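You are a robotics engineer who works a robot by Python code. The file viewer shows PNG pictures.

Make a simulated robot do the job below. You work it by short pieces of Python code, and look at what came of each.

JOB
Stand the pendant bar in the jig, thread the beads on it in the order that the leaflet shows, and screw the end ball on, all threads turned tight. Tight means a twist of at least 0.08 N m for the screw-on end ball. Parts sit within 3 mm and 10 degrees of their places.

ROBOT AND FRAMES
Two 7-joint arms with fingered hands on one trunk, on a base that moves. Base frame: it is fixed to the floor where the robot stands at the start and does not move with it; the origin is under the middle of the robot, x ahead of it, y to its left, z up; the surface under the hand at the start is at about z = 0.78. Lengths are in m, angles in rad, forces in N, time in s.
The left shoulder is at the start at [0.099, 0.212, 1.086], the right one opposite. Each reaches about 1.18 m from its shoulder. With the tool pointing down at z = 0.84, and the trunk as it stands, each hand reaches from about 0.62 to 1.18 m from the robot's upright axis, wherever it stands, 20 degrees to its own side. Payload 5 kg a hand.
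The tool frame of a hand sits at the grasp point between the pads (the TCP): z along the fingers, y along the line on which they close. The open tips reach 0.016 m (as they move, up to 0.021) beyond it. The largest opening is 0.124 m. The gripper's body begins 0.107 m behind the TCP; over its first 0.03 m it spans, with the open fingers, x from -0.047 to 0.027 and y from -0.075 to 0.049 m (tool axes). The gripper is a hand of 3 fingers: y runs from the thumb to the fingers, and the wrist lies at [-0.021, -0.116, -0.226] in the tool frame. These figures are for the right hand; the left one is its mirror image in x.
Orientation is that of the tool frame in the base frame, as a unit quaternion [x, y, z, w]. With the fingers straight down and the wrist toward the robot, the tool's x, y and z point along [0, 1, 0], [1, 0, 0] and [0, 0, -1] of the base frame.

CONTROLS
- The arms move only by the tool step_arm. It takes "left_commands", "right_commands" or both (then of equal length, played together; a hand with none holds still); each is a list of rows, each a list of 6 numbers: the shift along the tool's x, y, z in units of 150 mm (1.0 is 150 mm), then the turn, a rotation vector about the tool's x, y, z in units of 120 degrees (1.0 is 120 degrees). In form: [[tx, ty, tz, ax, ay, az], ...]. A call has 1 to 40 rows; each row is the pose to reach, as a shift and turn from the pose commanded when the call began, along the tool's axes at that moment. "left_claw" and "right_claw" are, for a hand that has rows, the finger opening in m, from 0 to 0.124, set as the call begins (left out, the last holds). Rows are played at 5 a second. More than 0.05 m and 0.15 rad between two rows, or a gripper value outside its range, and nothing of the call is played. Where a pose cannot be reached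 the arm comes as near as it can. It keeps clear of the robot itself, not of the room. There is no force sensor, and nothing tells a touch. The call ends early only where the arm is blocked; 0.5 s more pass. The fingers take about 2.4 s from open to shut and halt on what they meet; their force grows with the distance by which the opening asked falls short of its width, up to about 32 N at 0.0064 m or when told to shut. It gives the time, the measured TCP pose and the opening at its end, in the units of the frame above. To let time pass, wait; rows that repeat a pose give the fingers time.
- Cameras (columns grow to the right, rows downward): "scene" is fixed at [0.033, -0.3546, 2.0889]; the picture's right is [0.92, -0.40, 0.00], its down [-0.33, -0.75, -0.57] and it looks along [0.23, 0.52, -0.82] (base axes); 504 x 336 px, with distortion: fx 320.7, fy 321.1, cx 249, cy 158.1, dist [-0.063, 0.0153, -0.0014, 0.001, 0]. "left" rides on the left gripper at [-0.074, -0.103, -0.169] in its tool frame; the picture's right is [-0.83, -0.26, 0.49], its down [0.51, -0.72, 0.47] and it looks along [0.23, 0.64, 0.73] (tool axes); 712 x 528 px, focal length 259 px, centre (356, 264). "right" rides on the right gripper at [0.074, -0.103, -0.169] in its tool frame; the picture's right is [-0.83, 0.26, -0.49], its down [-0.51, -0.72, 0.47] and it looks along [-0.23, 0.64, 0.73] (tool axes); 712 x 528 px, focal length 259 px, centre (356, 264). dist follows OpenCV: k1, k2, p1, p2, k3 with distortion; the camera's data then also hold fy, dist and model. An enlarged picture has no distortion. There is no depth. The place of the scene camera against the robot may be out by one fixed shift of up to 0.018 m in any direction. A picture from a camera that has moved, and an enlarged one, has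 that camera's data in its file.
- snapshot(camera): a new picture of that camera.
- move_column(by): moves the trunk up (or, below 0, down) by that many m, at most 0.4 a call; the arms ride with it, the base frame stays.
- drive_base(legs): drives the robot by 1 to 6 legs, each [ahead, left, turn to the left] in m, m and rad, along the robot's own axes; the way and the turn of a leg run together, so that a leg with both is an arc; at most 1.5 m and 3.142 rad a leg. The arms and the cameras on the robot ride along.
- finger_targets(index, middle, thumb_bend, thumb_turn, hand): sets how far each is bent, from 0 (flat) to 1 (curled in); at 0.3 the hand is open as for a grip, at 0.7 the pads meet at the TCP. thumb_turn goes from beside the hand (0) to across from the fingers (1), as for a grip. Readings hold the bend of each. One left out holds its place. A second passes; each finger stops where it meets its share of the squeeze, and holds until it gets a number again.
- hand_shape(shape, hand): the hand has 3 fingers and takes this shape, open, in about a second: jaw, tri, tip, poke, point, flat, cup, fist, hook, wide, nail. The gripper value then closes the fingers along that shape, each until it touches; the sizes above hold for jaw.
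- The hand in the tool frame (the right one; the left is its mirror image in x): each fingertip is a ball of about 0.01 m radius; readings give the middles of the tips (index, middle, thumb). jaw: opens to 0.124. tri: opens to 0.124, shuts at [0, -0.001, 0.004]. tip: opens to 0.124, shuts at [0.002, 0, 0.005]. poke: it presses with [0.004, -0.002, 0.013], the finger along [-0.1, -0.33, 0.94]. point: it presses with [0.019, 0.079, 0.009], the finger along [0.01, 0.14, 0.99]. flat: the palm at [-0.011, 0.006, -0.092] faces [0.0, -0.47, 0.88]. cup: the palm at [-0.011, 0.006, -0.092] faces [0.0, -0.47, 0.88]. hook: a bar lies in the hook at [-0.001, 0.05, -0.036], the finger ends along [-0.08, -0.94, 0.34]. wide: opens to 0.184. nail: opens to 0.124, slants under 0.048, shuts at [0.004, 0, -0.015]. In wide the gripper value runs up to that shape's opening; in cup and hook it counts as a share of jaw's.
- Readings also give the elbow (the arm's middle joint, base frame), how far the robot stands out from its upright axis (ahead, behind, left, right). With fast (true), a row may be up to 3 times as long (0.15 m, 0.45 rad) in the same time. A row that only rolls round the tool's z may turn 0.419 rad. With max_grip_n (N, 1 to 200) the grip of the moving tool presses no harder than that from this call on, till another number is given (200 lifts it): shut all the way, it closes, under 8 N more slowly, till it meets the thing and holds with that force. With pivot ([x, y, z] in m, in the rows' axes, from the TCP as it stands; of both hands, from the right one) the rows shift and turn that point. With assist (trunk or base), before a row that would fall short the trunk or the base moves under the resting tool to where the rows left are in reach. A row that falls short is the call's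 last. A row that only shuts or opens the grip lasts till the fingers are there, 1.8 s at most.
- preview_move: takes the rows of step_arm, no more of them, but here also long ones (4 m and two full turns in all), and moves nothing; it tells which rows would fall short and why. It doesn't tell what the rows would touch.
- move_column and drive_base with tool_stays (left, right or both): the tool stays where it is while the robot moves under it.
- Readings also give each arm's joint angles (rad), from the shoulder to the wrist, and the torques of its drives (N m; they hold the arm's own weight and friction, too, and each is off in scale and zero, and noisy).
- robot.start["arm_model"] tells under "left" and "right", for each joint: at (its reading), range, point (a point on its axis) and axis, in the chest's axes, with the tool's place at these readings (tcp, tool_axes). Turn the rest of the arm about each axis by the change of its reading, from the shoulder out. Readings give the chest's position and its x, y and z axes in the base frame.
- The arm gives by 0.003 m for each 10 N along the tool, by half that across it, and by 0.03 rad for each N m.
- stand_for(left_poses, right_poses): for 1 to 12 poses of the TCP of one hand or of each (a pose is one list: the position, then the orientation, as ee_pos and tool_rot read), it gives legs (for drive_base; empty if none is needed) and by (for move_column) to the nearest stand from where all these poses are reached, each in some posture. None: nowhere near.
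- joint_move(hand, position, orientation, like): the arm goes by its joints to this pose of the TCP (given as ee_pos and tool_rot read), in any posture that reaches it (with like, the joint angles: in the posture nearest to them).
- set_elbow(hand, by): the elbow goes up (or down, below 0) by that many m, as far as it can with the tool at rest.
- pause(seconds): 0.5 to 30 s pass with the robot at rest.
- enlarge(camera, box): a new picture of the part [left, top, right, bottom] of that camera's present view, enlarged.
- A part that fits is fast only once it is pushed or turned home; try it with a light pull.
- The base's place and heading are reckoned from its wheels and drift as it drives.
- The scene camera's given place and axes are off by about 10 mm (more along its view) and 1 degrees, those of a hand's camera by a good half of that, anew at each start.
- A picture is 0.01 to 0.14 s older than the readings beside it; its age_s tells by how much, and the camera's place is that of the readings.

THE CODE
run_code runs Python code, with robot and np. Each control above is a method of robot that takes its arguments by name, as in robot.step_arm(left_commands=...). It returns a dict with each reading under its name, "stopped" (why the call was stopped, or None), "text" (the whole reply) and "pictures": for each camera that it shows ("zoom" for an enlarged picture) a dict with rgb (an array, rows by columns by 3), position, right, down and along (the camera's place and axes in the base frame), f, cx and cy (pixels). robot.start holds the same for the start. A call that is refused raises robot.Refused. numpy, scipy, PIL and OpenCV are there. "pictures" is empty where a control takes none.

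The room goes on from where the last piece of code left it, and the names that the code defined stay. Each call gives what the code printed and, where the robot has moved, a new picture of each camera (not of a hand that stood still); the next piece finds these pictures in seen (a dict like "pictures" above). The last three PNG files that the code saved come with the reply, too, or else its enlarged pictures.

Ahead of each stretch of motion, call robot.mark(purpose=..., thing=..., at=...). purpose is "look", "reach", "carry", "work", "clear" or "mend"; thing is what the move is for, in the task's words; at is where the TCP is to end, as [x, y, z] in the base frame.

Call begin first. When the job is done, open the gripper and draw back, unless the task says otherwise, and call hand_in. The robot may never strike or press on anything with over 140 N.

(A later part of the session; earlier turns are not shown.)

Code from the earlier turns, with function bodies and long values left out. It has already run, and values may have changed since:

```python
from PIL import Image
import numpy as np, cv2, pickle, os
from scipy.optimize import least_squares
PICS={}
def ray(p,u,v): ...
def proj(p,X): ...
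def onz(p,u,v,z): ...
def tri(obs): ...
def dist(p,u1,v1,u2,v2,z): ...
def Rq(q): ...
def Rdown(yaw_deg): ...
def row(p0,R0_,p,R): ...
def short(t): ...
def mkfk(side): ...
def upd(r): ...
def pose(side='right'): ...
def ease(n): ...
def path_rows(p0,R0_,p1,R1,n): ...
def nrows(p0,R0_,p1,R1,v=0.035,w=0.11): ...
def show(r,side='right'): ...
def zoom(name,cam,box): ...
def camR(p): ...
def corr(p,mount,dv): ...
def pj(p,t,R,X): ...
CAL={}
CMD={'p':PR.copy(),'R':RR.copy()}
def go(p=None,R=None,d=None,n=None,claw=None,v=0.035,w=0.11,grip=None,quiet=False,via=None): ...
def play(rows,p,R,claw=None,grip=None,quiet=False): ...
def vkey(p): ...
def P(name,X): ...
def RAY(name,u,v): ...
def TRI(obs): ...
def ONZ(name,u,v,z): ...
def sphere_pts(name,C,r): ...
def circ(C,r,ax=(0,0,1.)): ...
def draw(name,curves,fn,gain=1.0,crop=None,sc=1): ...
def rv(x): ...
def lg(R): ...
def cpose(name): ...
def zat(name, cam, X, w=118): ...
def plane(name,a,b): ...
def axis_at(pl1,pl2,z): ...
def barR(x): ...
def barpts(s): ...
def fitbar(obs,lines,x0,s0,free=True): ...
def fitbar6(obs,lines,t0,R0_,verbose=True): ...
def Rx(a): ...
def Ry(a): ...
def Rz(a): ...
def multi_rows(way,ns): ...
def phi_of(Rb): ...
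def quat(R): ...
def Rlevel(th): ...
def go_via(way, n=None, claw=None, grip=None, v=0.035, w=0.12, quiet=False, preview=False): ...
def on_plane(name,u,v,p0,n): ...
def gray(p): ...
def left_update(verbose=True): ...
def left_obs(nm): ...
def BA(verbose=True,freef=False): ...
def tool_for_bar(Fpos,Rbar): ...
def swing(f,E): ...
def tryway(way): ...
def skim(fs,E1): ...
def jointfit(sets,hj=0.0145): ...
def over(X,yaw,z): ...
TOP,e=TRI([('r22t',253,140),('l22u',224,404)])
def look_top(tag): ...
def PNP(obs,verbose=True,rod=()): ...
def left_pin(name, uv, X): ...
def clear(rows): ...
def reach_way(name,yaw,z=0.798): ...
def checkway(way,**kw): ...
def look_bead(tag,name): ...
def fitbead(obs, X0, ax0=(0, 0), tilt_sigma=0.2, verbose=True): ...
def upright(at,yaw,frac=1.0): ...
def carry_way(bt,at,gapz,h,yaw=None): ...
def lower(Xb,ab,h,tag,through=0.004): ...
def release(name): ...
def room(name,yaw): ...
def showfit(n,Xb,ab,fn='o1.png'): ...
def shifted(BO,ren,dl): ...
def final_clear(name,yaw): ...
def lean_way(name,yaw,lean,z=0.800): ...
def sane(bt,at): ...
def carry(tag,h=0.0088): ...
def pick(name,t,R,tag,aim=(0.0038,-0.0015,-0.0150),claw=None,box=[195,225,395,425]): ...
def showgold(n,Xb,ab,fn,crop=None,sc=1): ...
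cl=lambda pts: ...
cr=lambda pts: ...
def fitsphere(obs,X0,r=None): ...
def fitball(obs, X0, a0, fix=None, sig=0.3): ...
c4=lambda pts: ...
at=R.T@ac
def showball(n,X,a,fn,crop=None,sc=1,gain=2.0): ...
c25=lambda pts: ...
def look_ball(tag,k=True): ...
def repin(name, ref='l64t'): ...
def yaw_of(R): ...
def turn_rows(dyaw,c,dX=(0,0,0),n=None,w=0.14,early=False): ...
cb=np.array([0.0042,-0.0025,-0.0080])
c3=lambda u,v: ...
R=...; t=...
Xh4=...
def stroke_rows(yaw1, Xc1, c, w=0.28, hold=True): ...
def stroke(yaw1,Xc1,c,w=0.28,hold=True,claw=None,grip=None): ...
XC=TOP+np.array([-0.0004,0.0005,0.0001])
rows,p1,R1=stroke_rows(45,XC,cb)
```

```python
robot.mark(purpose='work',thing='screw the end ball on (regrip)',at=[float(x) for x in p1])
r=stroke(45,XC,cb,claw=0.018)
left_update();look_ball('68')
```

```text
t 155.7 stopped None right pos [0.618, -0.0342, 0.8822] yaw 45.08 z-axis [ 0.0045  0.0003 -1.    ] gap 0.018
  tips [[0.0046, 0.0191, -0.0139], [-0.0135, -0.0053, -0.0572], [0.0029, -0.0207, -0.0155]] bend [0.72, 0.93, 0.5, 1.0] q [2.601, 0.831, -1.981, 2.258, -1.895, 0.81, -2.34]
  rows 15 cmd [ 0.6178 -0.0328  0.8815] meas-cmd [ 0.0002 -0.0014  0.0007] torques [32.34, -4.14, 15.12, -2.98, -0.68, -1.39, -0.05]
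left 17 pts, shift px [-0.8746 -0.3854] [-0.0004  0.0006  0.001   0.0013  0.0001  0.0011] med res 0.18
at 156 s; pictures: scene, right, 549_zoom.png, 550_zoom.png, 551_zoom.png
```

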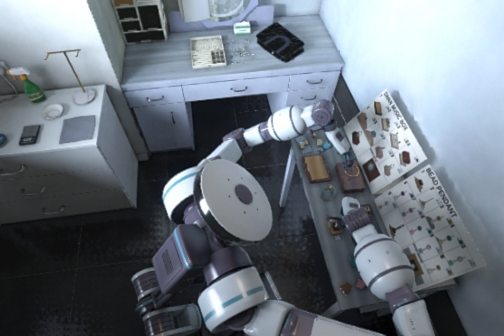

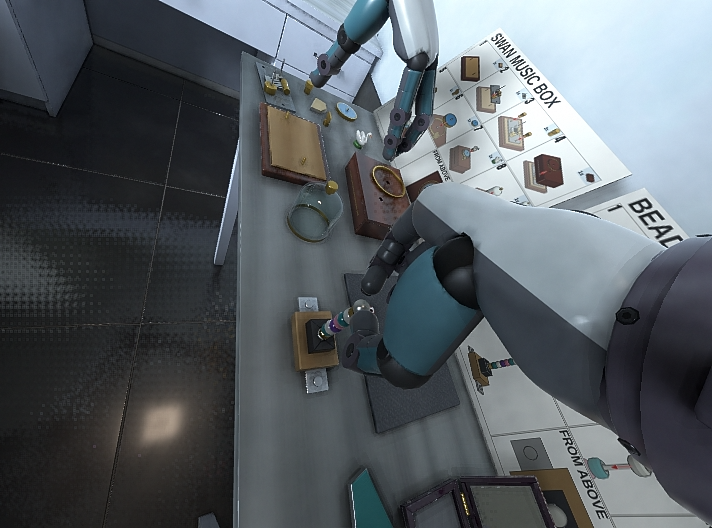

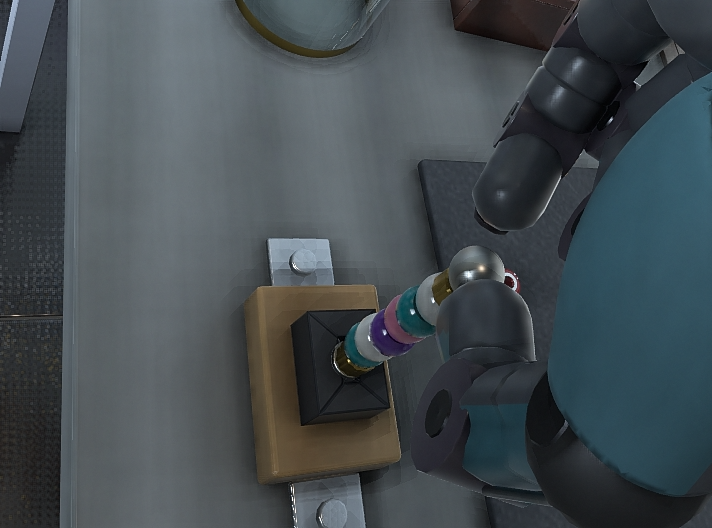

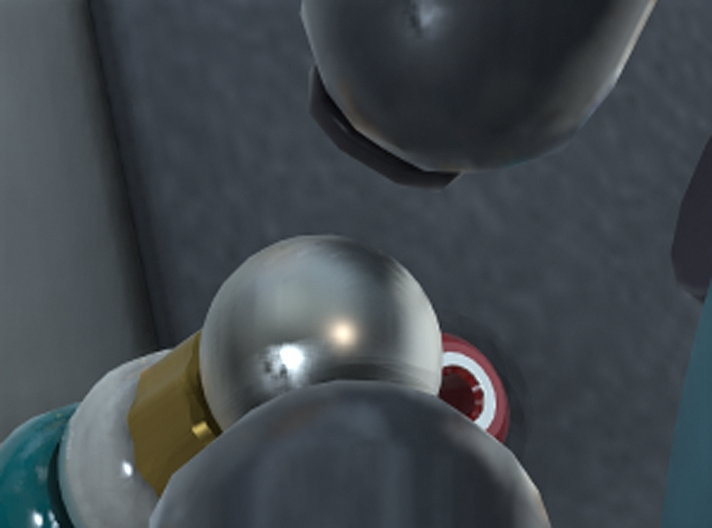

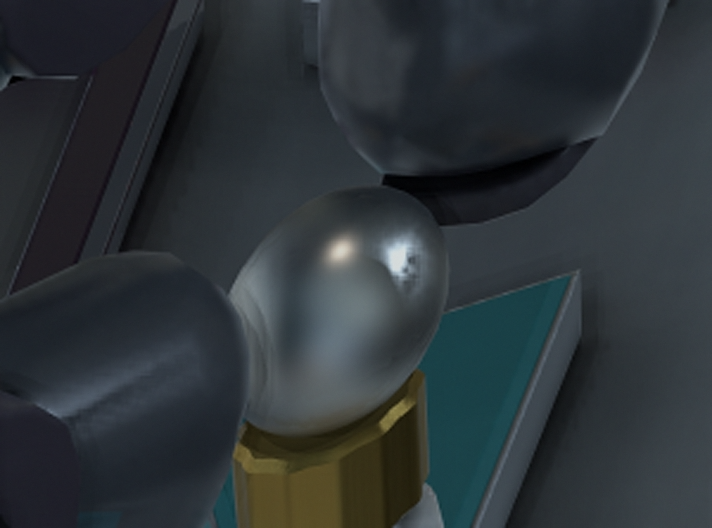

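```python
from scipy.ndimage import map_coordinates
draw('r68k',[],'a.png',gain=2.0,crop=[260,230,540,460],sc=3)
def edges(name,X,r,angs,span=7):
    c=P(name,sphere_pts(name,X,r));cc=P(name,X);im=cv2.GaussianBlur(PICS[name]['rgb'].astype(np.float32),(0,0),1.2);out=[]
    # resample the outline finely
    from scipy.interpolate import CubicSpline
    c[-1]=c[0];cs=CubicSpline(np.linspace(0,1,len(c)),c,bc_type='periodic');q=cs(np.linspace(0,1,360,endpoint=False));tg=cs(np.linspace(0,1,360,endpoint=False),1)
    a=np.degrees(np.arctan2(-(q[:,1]-cc[1]),q[:,0]-cc[0]))%360
    for lo,hi in angs:
        for i in np.where((a>=lo)&(a<=hi))[0][::3]:
            nn=np.array([tg[i,1],-tg[i,0]]);nn/=np.linalg.norm(nn)
            s=np.arange(-span,span+0.01,0.25);pts=q[i]+np.outer(s,nn)
            pr=np.stack([map_coordinates(im[...,k],[pts[:,1],pts[:,0]],order=3,mode='nearest') for k in range(3)],1)
            g=np.linalg.norm(np.gradient(pr,axis=0),axis=1);j=g.argmax()
            if 0<j<len(s)-1 and g[j]>0.3: out.append(pts[j])
    return out
def fit_free(tag,X0,la=((20,150),(305,359),(0,20)),ra=((0,200),)):
    X=X0
    for it in range(2):
        obs=[('r%st'%tag,edges('r%st'%tag,X,0.007,ra,7 if it else 12)),('l%st'%tag,edges('l%st'%tag,X,0.007,la,7 if it else 12))]
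        def res(x):
            out=[]
            for n,pts in obs:
                for q in pts:
                    o,d=RAY(n,*q);c=x-o;out.append((np.linalg.norm(np.cross(c,d))-0.007)/np.linalg.norm(c)*1555)
            return np.array(out)
        s=least_squares(res,X,x_scale=1e-3,loss='cauchy',f_scale=0.5);X=s.x
    print('n',len(s.fun),'med res %.2f'%np.median(np.abs(s.fun)),'ball-TOP mm',np.round((X-TOP)*1000,2))
    return X
```

```text
at 156 s; pictures: a.png
```

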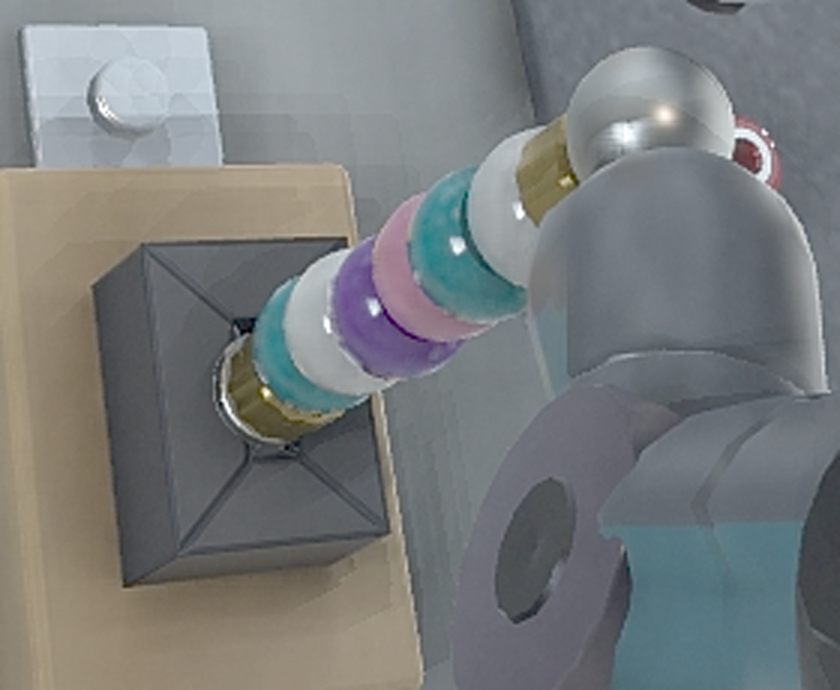

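```python
t,R=PNP({'r68k':{'j1':c3(143,243),'j2':c3(346,238),'j3':c3(387,533),'j4':c3(179,554)},'r68t':{'red':(459,396)}})
repin('l68t')
Xf=fit_free('68',TOP+[0,0,0.0007]);print('in tool',R.T@(Xf-t))
showball('l68t',Xf,np.array([0,0,1.]),'o1.png',crop=[190,150,470,528],sc=2.5)
draw('r68t',[(sphere_pts('r68t',Xf,0.007),(0,255,0))],'o2.png',gain=1.6,crop=[120,200,520,520],sc=2)
FREE={'68':Xf}
```

```text
pnp ('right', 94) [-0.0002  0.0004  0.0024  0.0004 -0.002   0.0002] res [-0.5  0.4 -0.1 -0.   0.4 -0.4 -1.1  0.4  1.  -0.4] tool-cmd [ 0.0003 -0.0011  0.0011]
match 0.99 left pin px [ 0.4879 -2.4728]
n 133 med res 0.19 ball-TOP mm [ 0.09 -0.57  0.73]
in tool [ 0.0041 -0.0023 -0.0076]
at 156 s; pictures: o1.png, o2.png
```

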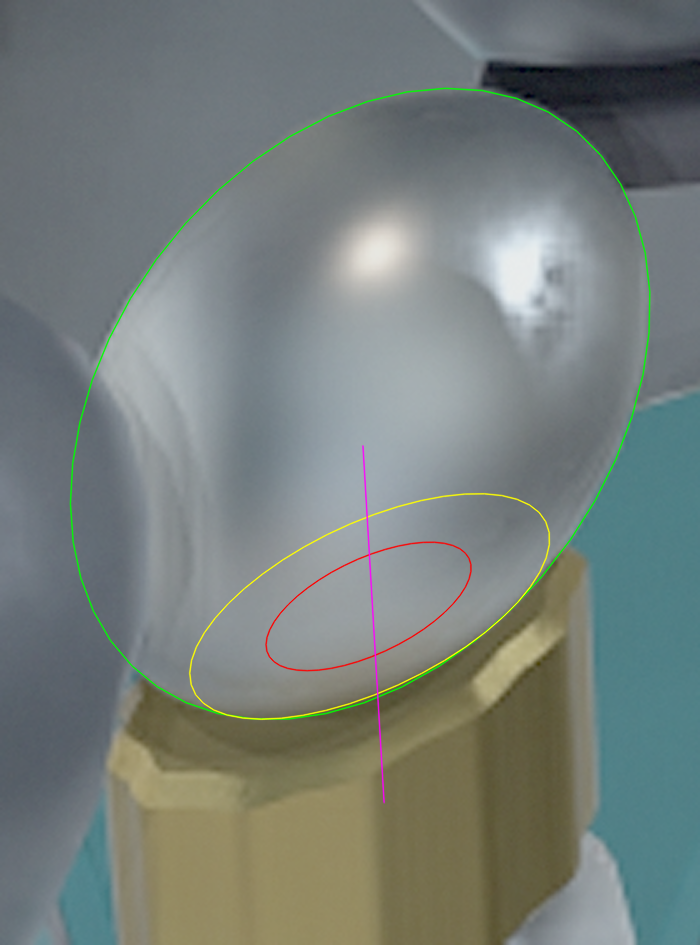

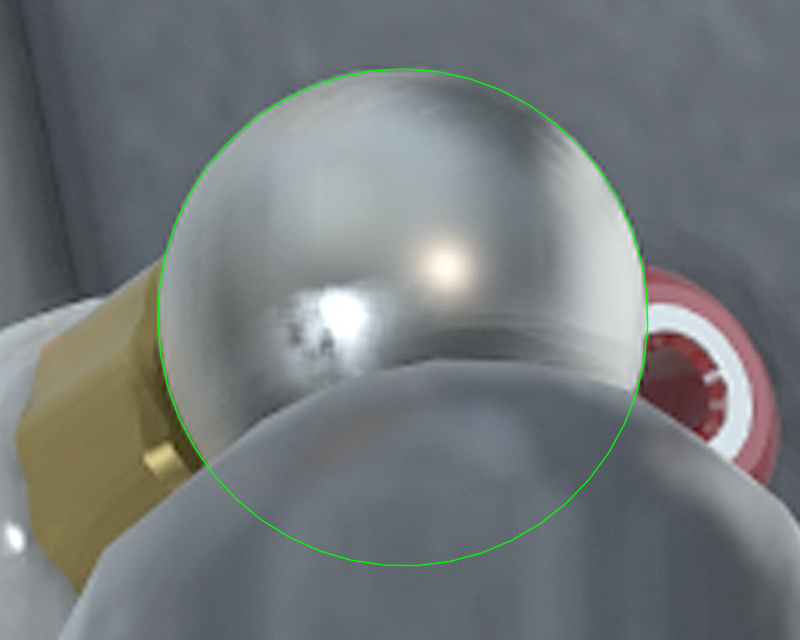

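```python
XC=TOP+np.array([-0.0003,0.0008,-0.0007])
robot.mark(purpose='work',thing='screw the end ball on',at=[float(x) for x in XC-Rdown(-150)@cb])
r=stroke(-150,XC,cb,w=0.21,claw=0.0,grip=8)
left_update();look_ball('69')
```

```text
t 160.8 stopped None right pos [0.6093, -0.0302, 0.8804] yaw -150.16 z-axis [-0.001  -0.0017 -1.    ] gap 0.005
  tips [[0.0054, 0.0112, -0.0137], [-0.0131, -0.003, -0.0711], [0.0024, -0.0154, -0.0155]] bend [0.74, 1.0, 0.5, 1.0] q [2.567, 0.34, -2.009, 1.721, -0.836, 1.73, 0.689]
  rows 20 cmd [ 0.6089 -0.0289  0.8807] meas-cmd [ 0.0004 -0.0013 -0.0003] torques [39.91, 3.27, 13.49, -4.47, 0.49, 0.91, 0.02]
left 17 pts, shift px [-1.4553  0.0445] [-0.0005  0.0007  0.0004 -0.0004  0.001   0.0016] med res 0.14
at 161 s; pictures: scene, right, 556_zoom.png, 557_zoom.png, 558_zoom.png
```

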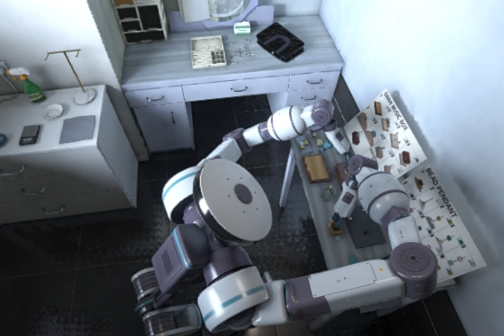

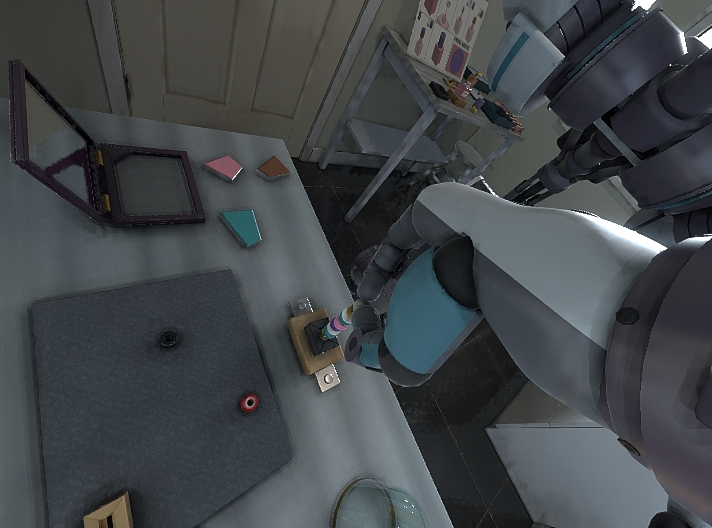

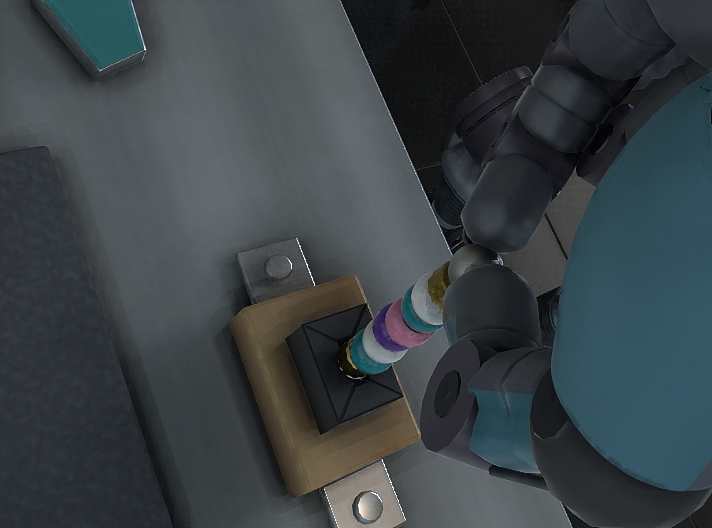

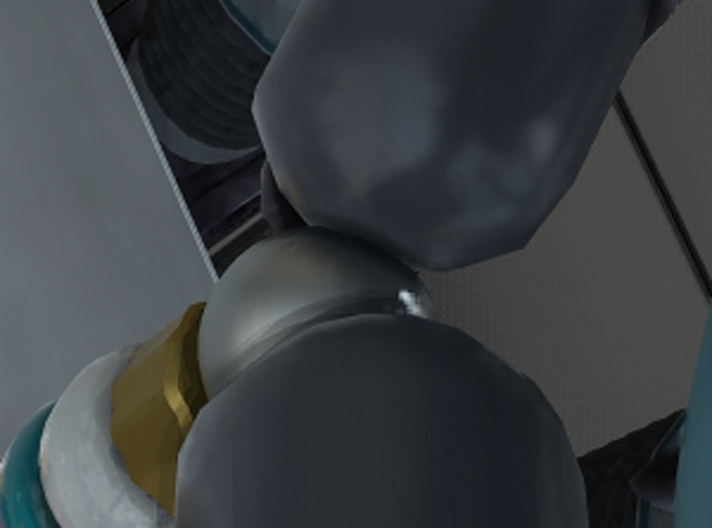

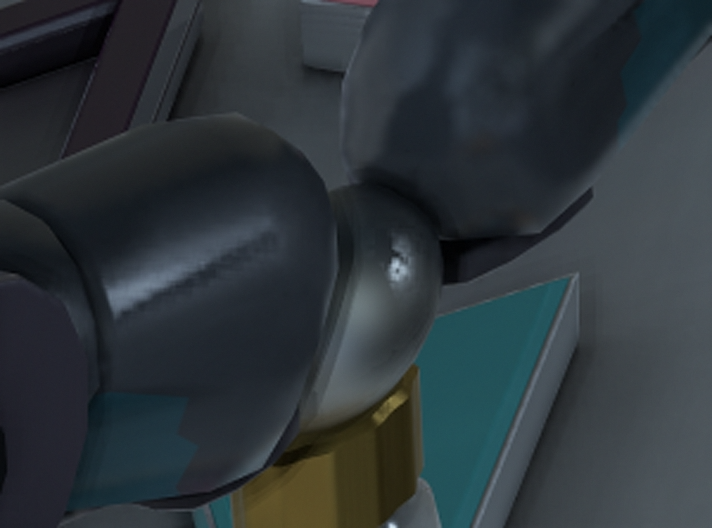

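```python
zoom('r69w','right',[150,230,370,430])
def track(ref,name,marks,h=12,s=26,t_pred=None):
    # follow landmarks from a reference zoom taken at nearly the same pose
    g0=cv2.GaussianBlur(gray(PICS[ref]),(0,0),0.8).astype(np.float32);g1=cv2.GaussianBlur(gray(PICS[name]),(0,0),0.8).astype(np.float32);out={}
    for m in marks:
        uv=P(ref,CAL['X'][m]);u,v=np.round(uv).astype(int);u1,v1=np.round(P(name,CAL['X'][m])).astype(int)
        if min(u1,v1,u,v)<h+s or max(u,u1)>711-h-s or max(v,v1)>527-h-s: continue
        c=cv2.matchTemplate(g1[v1-h-s:v1+h+s+1,u1-h-s:u1+h+s+1],g0[v-h:v+h+1,u-h:u+h+1],cv2.TM_CCOEFF_NORMED);j,i=np.unravel_index(c.argmax(),c.shape)
        if c[j,i]<0.75 or not(0<i<2*s and 0<j<2*s): print('lost',m,round(float(c.max()),2));continue
        di=0.5*(c[j,i-1]-c[j,i+1])/(c[j,i-1]-2*c[j,i]+c[j,i+1]);dj=0.5*(c[j-1,i]-c[j+1,i])/(c[j-1,i]-2*c[j,i]+c[j+1,i])
        out[m]=uv+[u1-u+i-s+di,v1-v+j-s+dj]
    return out
t,R=PNP({'r69k':track('r67k','r69k',['j1','j2','j3','j4']),'r69w':track('r67w','r69w',['red','black'],h=16,s=14)})
repin('l69t')
Xa=fit_free('67',Xh4,la=((0,5),(305,359),(80,95)),ra=((20,50),(110,185)))
Xb_=fit_free('69',Xh4,la=((0,5),(305,359),(80,95)),ra=((20,50),(110,185)));print(R.T@(Xb_-t))
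Image.fromarray(np.hstack([(255*(PICS[n]['rgb'][150:528,200:480]/255.)**0.5).astype(np.uint8) for n in ('l67t','l69t')])).resize((1120,756),Image.BICUBIC).save('o1.png')
```

```text
pnp ('right', 95) [-0.0012  0.0003  0.0008  0.0002  0.0011  0.0001] res [ 0.1 -0.1  0.1 -0.1  0.2  0.2 -0.1 -0.3 -0.1  0.1  0.   0. ] tool-cmd [ 0.0008 -0.0014  0.0012]
match 0.95 left pin px [ 0.8485 -0.2872]
n 54 med res 0.34 ball-TOP mm [ 0.28 -1.03  0.81]
n 55 med res 0.27 ball-TOP mm [ 0.36 -1.07  0.58]
[ 0.0045 -0.0022 -0.0081]
at 161 s; pictures: o1.png
```

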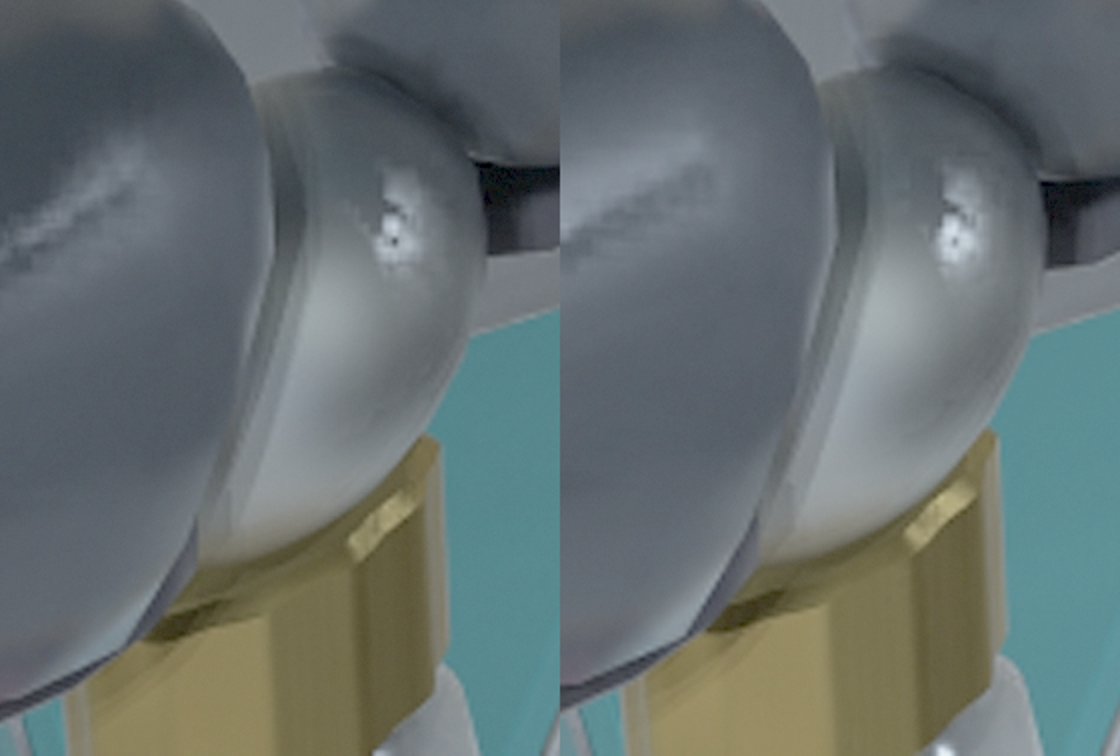

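```python
XC=TOP+np.array([-0.0003,0.0006,-0.0004])
robot.mark(purpose='work',thing='screw the end ball on (regrip)',at=[float(x) for x in XC-Rdown(45)@cb])
r=stroke(45,XC,cb,w=0.32,claw=0.018)
def measure_free(tag):
    left_update();look_ball(tag)
    t,R=PNP({'r%sk'%tag:track('r68k','r%sk'%tag,['j1','j2','j3','j4']),'r%st'%tag:track('r68t','r%st'%tag,['red'],h=30,s=30)})
    repin('l%st'%tag)
    FREE[tag]=fit_free(tag,FREE['68']);print('in tool',R.T@(FREE[tag]-t))
measure_free('70')
```

```text
t 165.0 stopped None right pos [0.6189, -0.0347, 0.8805] yaw 45.33 z-axis [ 0.0085 -0.0056 -0.9999] gap 0.0179
  tips [[0.005, 0.0195, -0.0139], [-0.0119, -0.0048, -0.0566], [0.0035, -0.0198, -0.0158]] bend [0.73, 0.93, 0.5, 1.0] q [2.602, 0.826, -1.983, 2.257, -1.901, 0.815, -2.337]
  rows 14 cmd [ 0.6179 -0.0327  0.881 ] meas-cmd [ 0.001  -0.002  -0.0005] torques [32.46, -3.71, 14.82, -2.99, -0.68, -1.37, -0.08]
left 18 pts, shift px [0.8526 0.0626] [-0.0001  0.0002  0.0006  0.0005 -0.0004  0.0008] med res 0.15
pnp ('right', 96) [ 0.      0.0007  0.0008  0.0006 -0.0007 -0.0001] res [-0.1 -0.2  0.3  0.  -0.1  0.  -0.5  0.1  0.3 -0.1] tool-cmd [ 0.0014 -0.0013  0.0008]
match 0.99 left pin px [ 0.2071 -1.9117]
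n 131 med res 0.24 ball-TOP mm [ 0.23 -0.31  0.38]
in tool [ 0.005  -0.0028 -0.0081]
at 165 s; pictures: scene, right, 564_zoom.png, 565_zoom.png, 566_zoom.png
```

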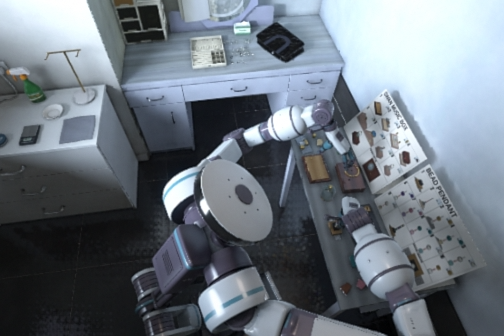

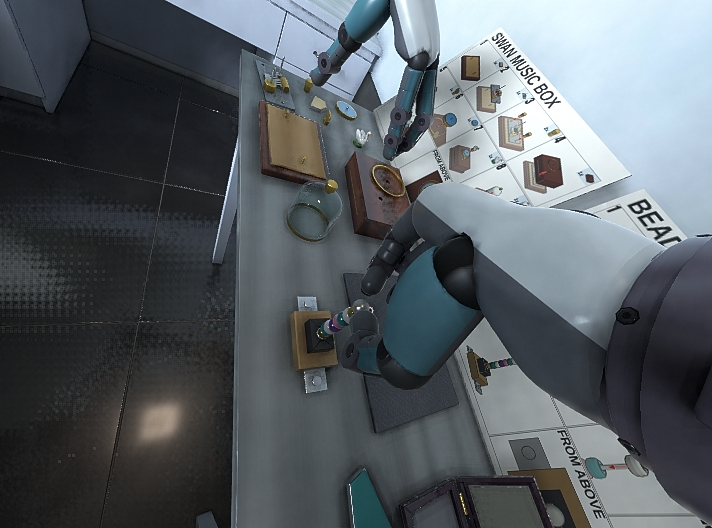

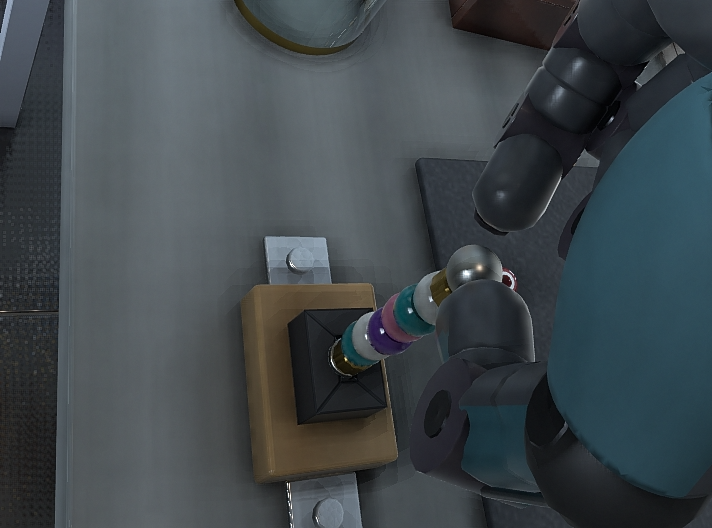

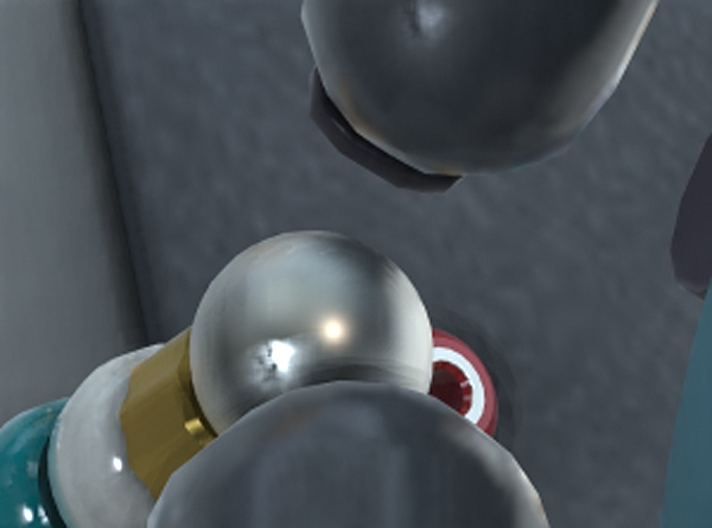

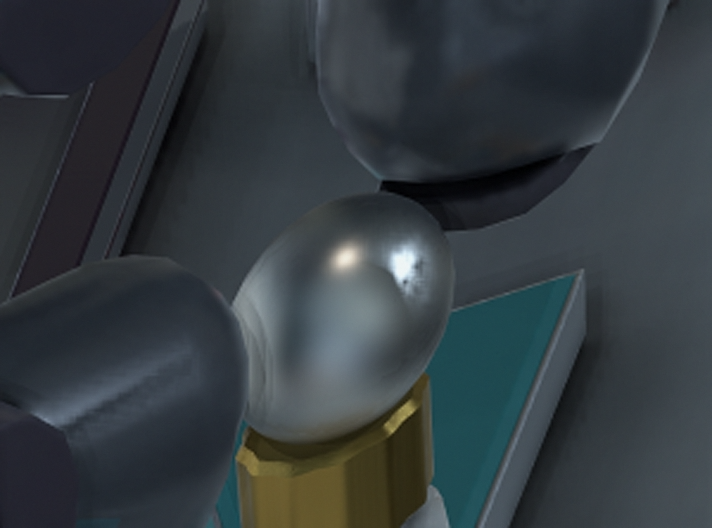

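```python
def fwd(dz,grip,yaw1=-150,w=0.22):
    XC=TOP+np.array([-0.0005,0.0010,dz])
    robot.mark(purpose='work',thing='screw the end ball on',at=[float(x) for x in XC-Rdown(yaw1)@cb])
    return stroke(yaw1,XC,cb,w=w,claw=0.0,grip=grip)
def back(dz,yaw1=45):
    XC=TOP+np.array([-0.0005,0.0008,dz])
    robot.mark(purpose='work',thing='screw the end ball on (regrip)',at=[float(x) for x in XC-Rdown(yaw1)@cb])
    return stroke(yaw1,XC,cb,w=0.32,claw=0.018)
def measure_end(tag):
    left_update();zoom('r%sw'%tag,'right',[150,230,370,430]);look_ball(tag)
    t,R=PNP({'r%sk'%tag:track('r69k','r%sk'%tag,['j1','j2','j3','j4']),'r%sw'%tag:track('r69w','r%sw'%tag,['red','black'],h=16,s=14)})
    repin('l%st'%tag)
    X=fit_free(tag,Xb_,la=((0,5),(305,359),(80,95)),ra=((20,50),(110,185)));print('in tool',R.T@(X-t));return X
r=fwd(-0.0008,8)
X71=measure_end('71')
```

```text
t 169.7 stopped None right pos [0.6086, -0.0298, 0.8818] yaw -150.16 z-axis [-0.0003 -0.0045 -1.    ] gap 0.0041
  tips [[0.0059, 0.0114, -0.0144], [-0.0115, -0.0026, -0.0714], [0.0031, -0.0149, -0.0165]] bend [0.74, 1.0, 0.5, 1.0] q [2.545, 0.347, -1.981, 1.721, -0.853, 1.747, 0.707]
  rows 19 cmd [ 0.6087 -0.0287  0.8806] meas-cmd [-0.0001 -0.0011  0.0012] torques [40.49, 2.33, 13.75, -4.57, 0.45, 0.64, -0.02]
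left 17 pts, shift px [-0.4125  0.0616] [-0.0001  0.0006  0.0005 -0.0002  0.0009  0.001 ] med res 0.14
pnp ('right', 97) [-0.0009 -0.001   0.0008 -0.0005  0.0009  0.0007] res [ 0.1 -0.3  0.1 -0.1 -0.  -0.  -0.  -0.1 -0.1  0.1 -0.1  0.1] tool-cmd [ 0.0004 -0.0007  0.0015]
match 0.95 left pin px [0.343  0.2352]
n 56 med res 0.34 ball-TOP mm [ 0.1  -1.04  0.46]
in tool [ 0.0055 -0.002  -0.0078]
at 170 s; pictures: scene, right, 572_zoom.png, 573_zoom.png, 574_zoom.png
```

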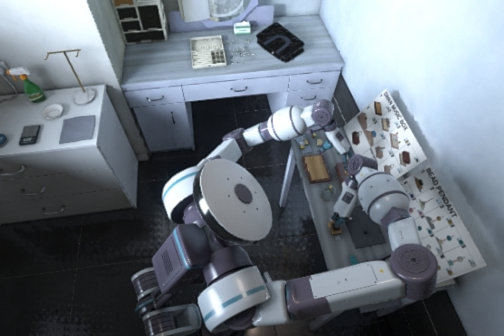

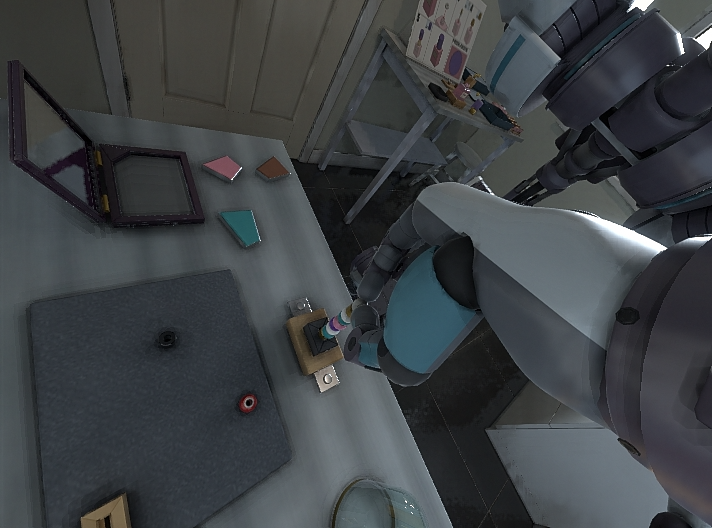

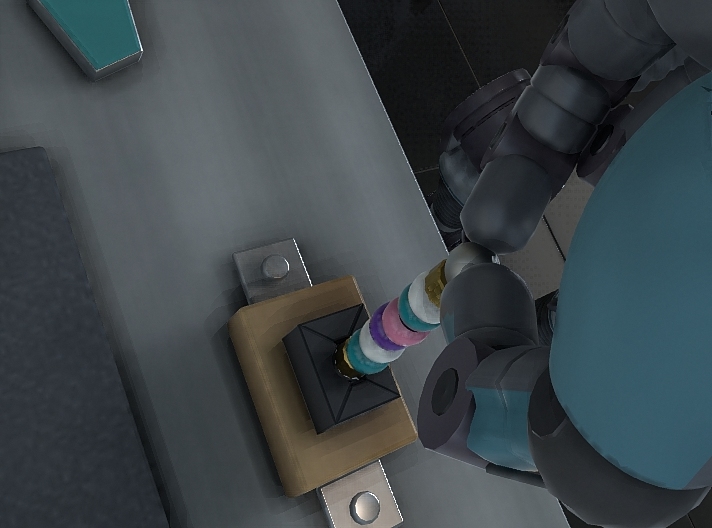

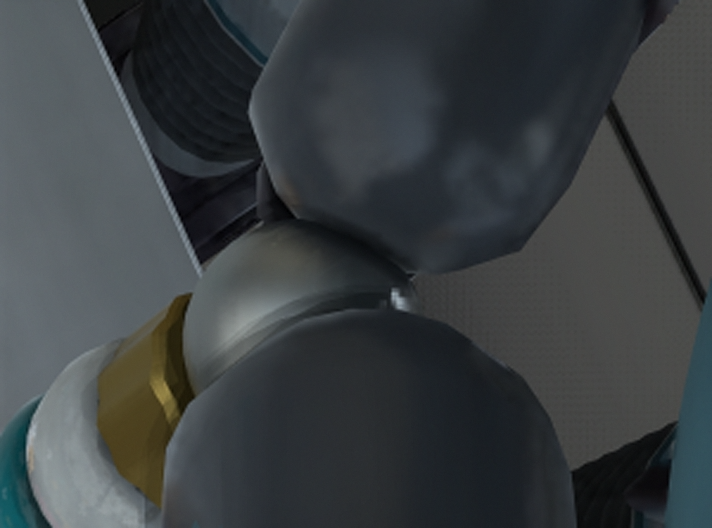

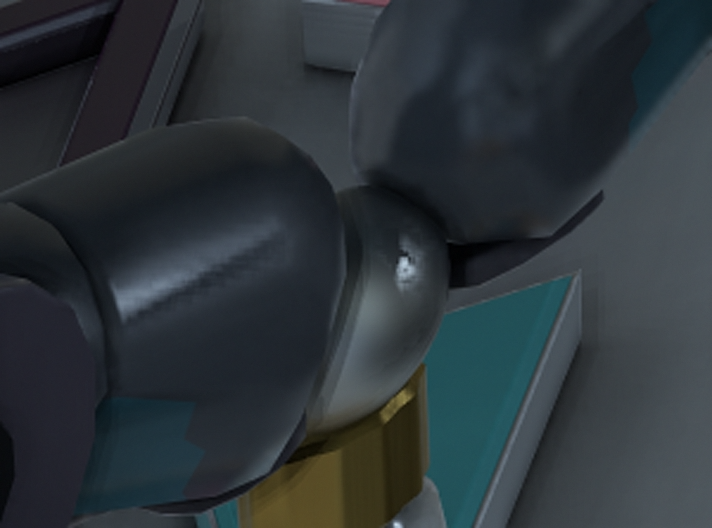

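```python
r=back(-0.0007)
measure_free('72')
```

```text
t 174.1 stopped None right pos [0.6184, -0.0332, 0.8818] yaw 44.97 z-axis [ 0.0034  0.0029 -1.    ] gap 0.0178
  tips [[0.0048, 0.0192, -0.0139], [-0.0126, -0.0034, -0.057], [0.0031, -0.021, -0.0162]] bend [0.72, 0.93, 0.5, 1.0] q [2.627, 0.82, -2.014, 2.258, -1.899, 0.787, -2.32]
  rows 14 cmd [ 0.6177 -0.0325  0.8807] meas-cmd [ 0.0007 -0.0007  0.0011] torques [33.04, -4.22, 14.69, -2.79, -0.54, -1.51, -0.21]
left 18 pts, shift px [-1.0925 -0.3262] [-0.0006  0.0006  0.0006  0.0004 -0.0003  0.0012] med res 0.15
pnp ('right', 98) [ 0.0008  0.0003  0.0015  0.0007 -0.0018  0.0026] res [-0.5  0.5  0.6  0.3  0.2  0.6  0.4  0.3 -0.2 -1.8] tool-cmd [0.0005 0.0004 0.0007]
match 0.99 left pin px [ 0.9302 -2.5836]
n 134 med res 0.27 ball-TOP mm [0.12 0.29 0.27]
in tool [ 0.0035 -0.003  -0.0083]
at 174 s; pictures: scene, right, 579_zoom.png, 580_zoom.png, 581_zoom.png
```

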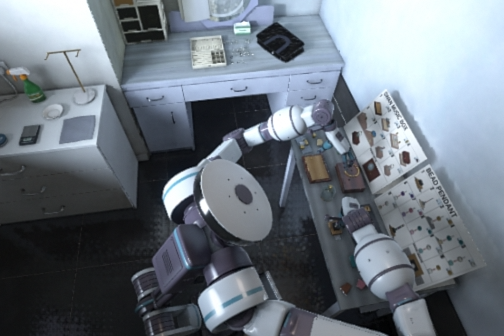

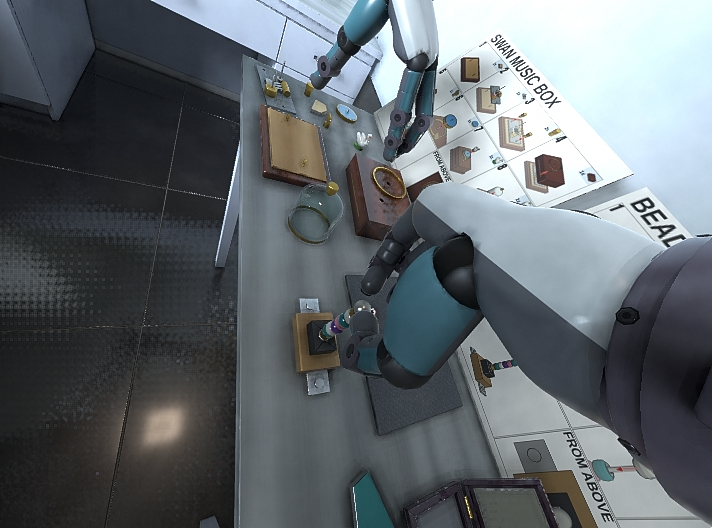

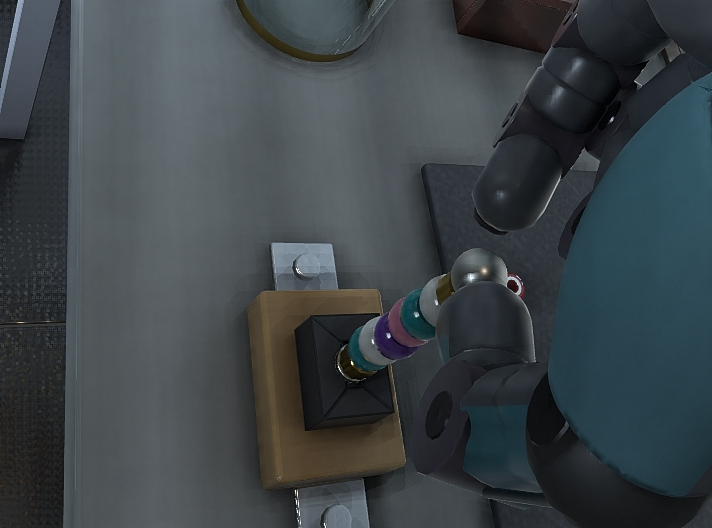

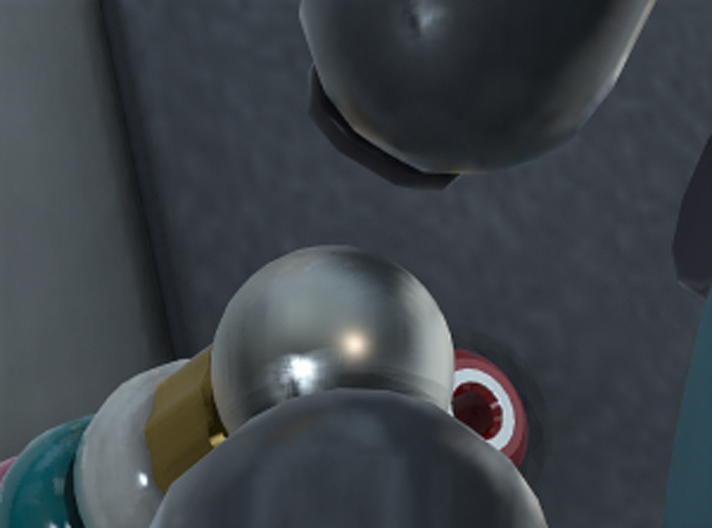

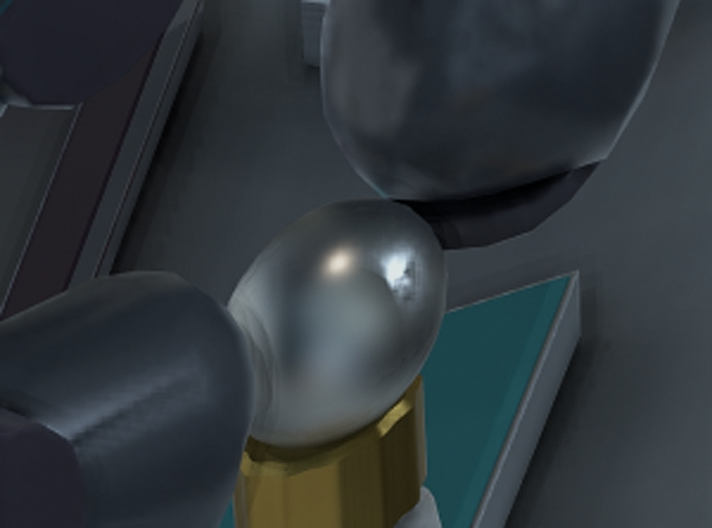

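```python
r=fwd(-0.0011,10)
X73=measure_end('73')
```

```text
t 179.0 stopped None right pos [0.609, -0.0298, 0.8808] yaw -150.10 z-axis [-0.0003 -0.0045 -1.    ] gap 0.0048
  tips [[0.0058, 0.0117, -0.0147], [-0.0128, -0.0023, -0.0705], [0.0023, -0.0152, -0.016]] bend [0.74, 1.0, 0.5, 1.0] q [2.587, 0.332, -2.032, 1.723, -0.824, 1.717, 0.677]
  rows 19 cmd [ 0.6087 -0.0287  0.8803] meas-cmd [ 0.0003 -0.0011  0.0005] torques [38.84, 1.32, 12.96, -4.11, 0.4, 0.36, -0.07]
left 17 pts, shift px [-1.2403 -0.2103] [-0.0005  0.0005  0.0002 -0.0002  0.0005  0.0011] med res 0.15
pnp ('right', 99) [ 0.0006 -0.0001  0.0016 -0.      0.      0.0005] res [ 0.2 -0.3 -0.  -0.1  0.1 -0.2  0.3  0.2 -0.   0.3 -0.4  0.1] tool-cmd [-0.     -0.0016  0.0011]
match 0.95 left pin px [ 0.4726 -0.9633]
n 39 med res 1.10 ball-TOP mm [ 0.22 -0.68 -0.51]
in tool [ 0.0047 -0.0031 -0.0074]
at 179 s; pictures: scene, right, 587_zoom.png, 588_zoom.png, 589_zoom.png
```

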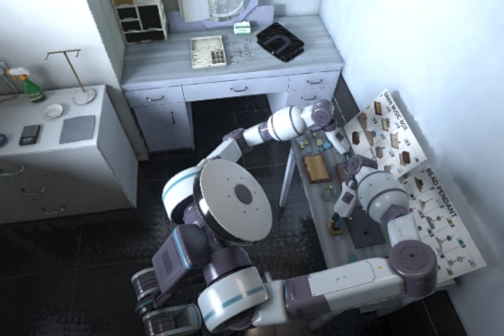

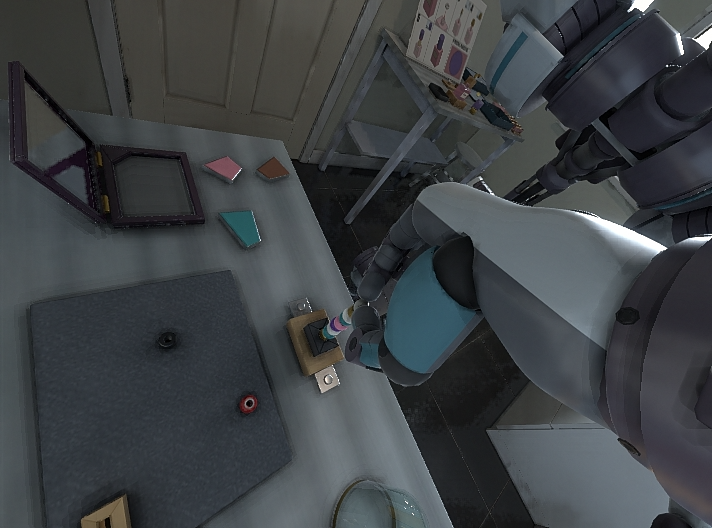

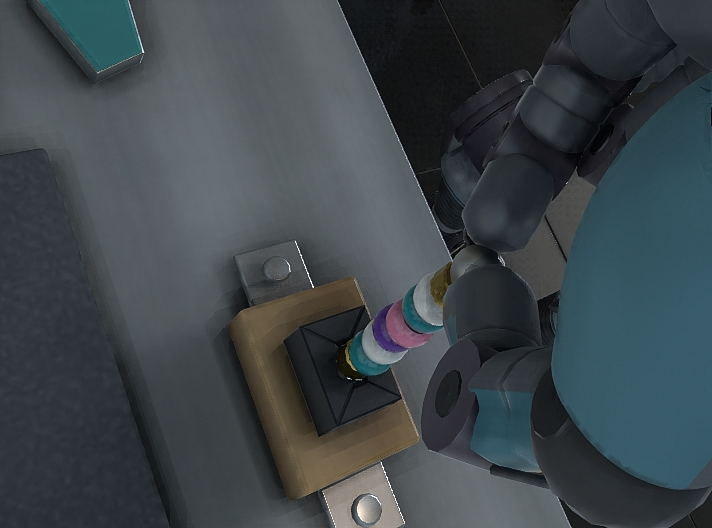

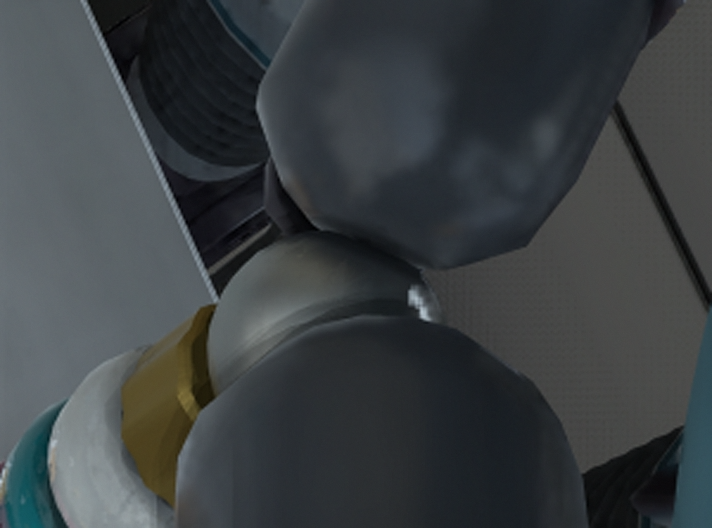

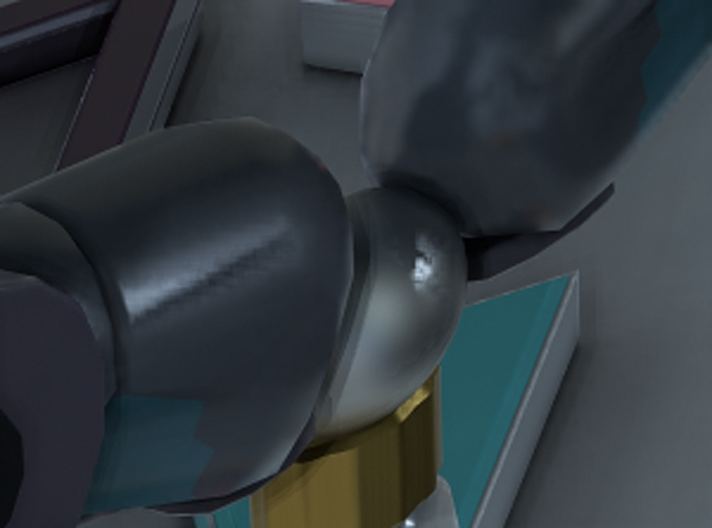

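```python
X73=fit_free('73',TOP+[-0.0009,-0.0012,0.0001],la=((0,5),(305,359),(80,95)),ra=((20,50),(110,185)))
showball('l73t',X73,np.array([0,0,1.]),'o1.png',crop=[190,150,490,528],sc=2.5)
Image.fromarray(np.vstack([np.hstack([(255*(PICS[n]['rgb'][150:528,130:480]/255.)**0.55).astype(np.uint8) for n in ('r67t','r69t','r71t','r73t')]),np.hstack([(255*(PICS[n]['rgb'][150:528,180:530]/255.)**0.55).astype(np.uint8) for n in ('l67t','l69t','l71t','l73t')])])).save('o2.png')
```

```text
n 56 med res 0.24 ball-TOP mm [-1.02 -0.49 -0.03]
at 179 s; pictures: o1.png, o2.png
```

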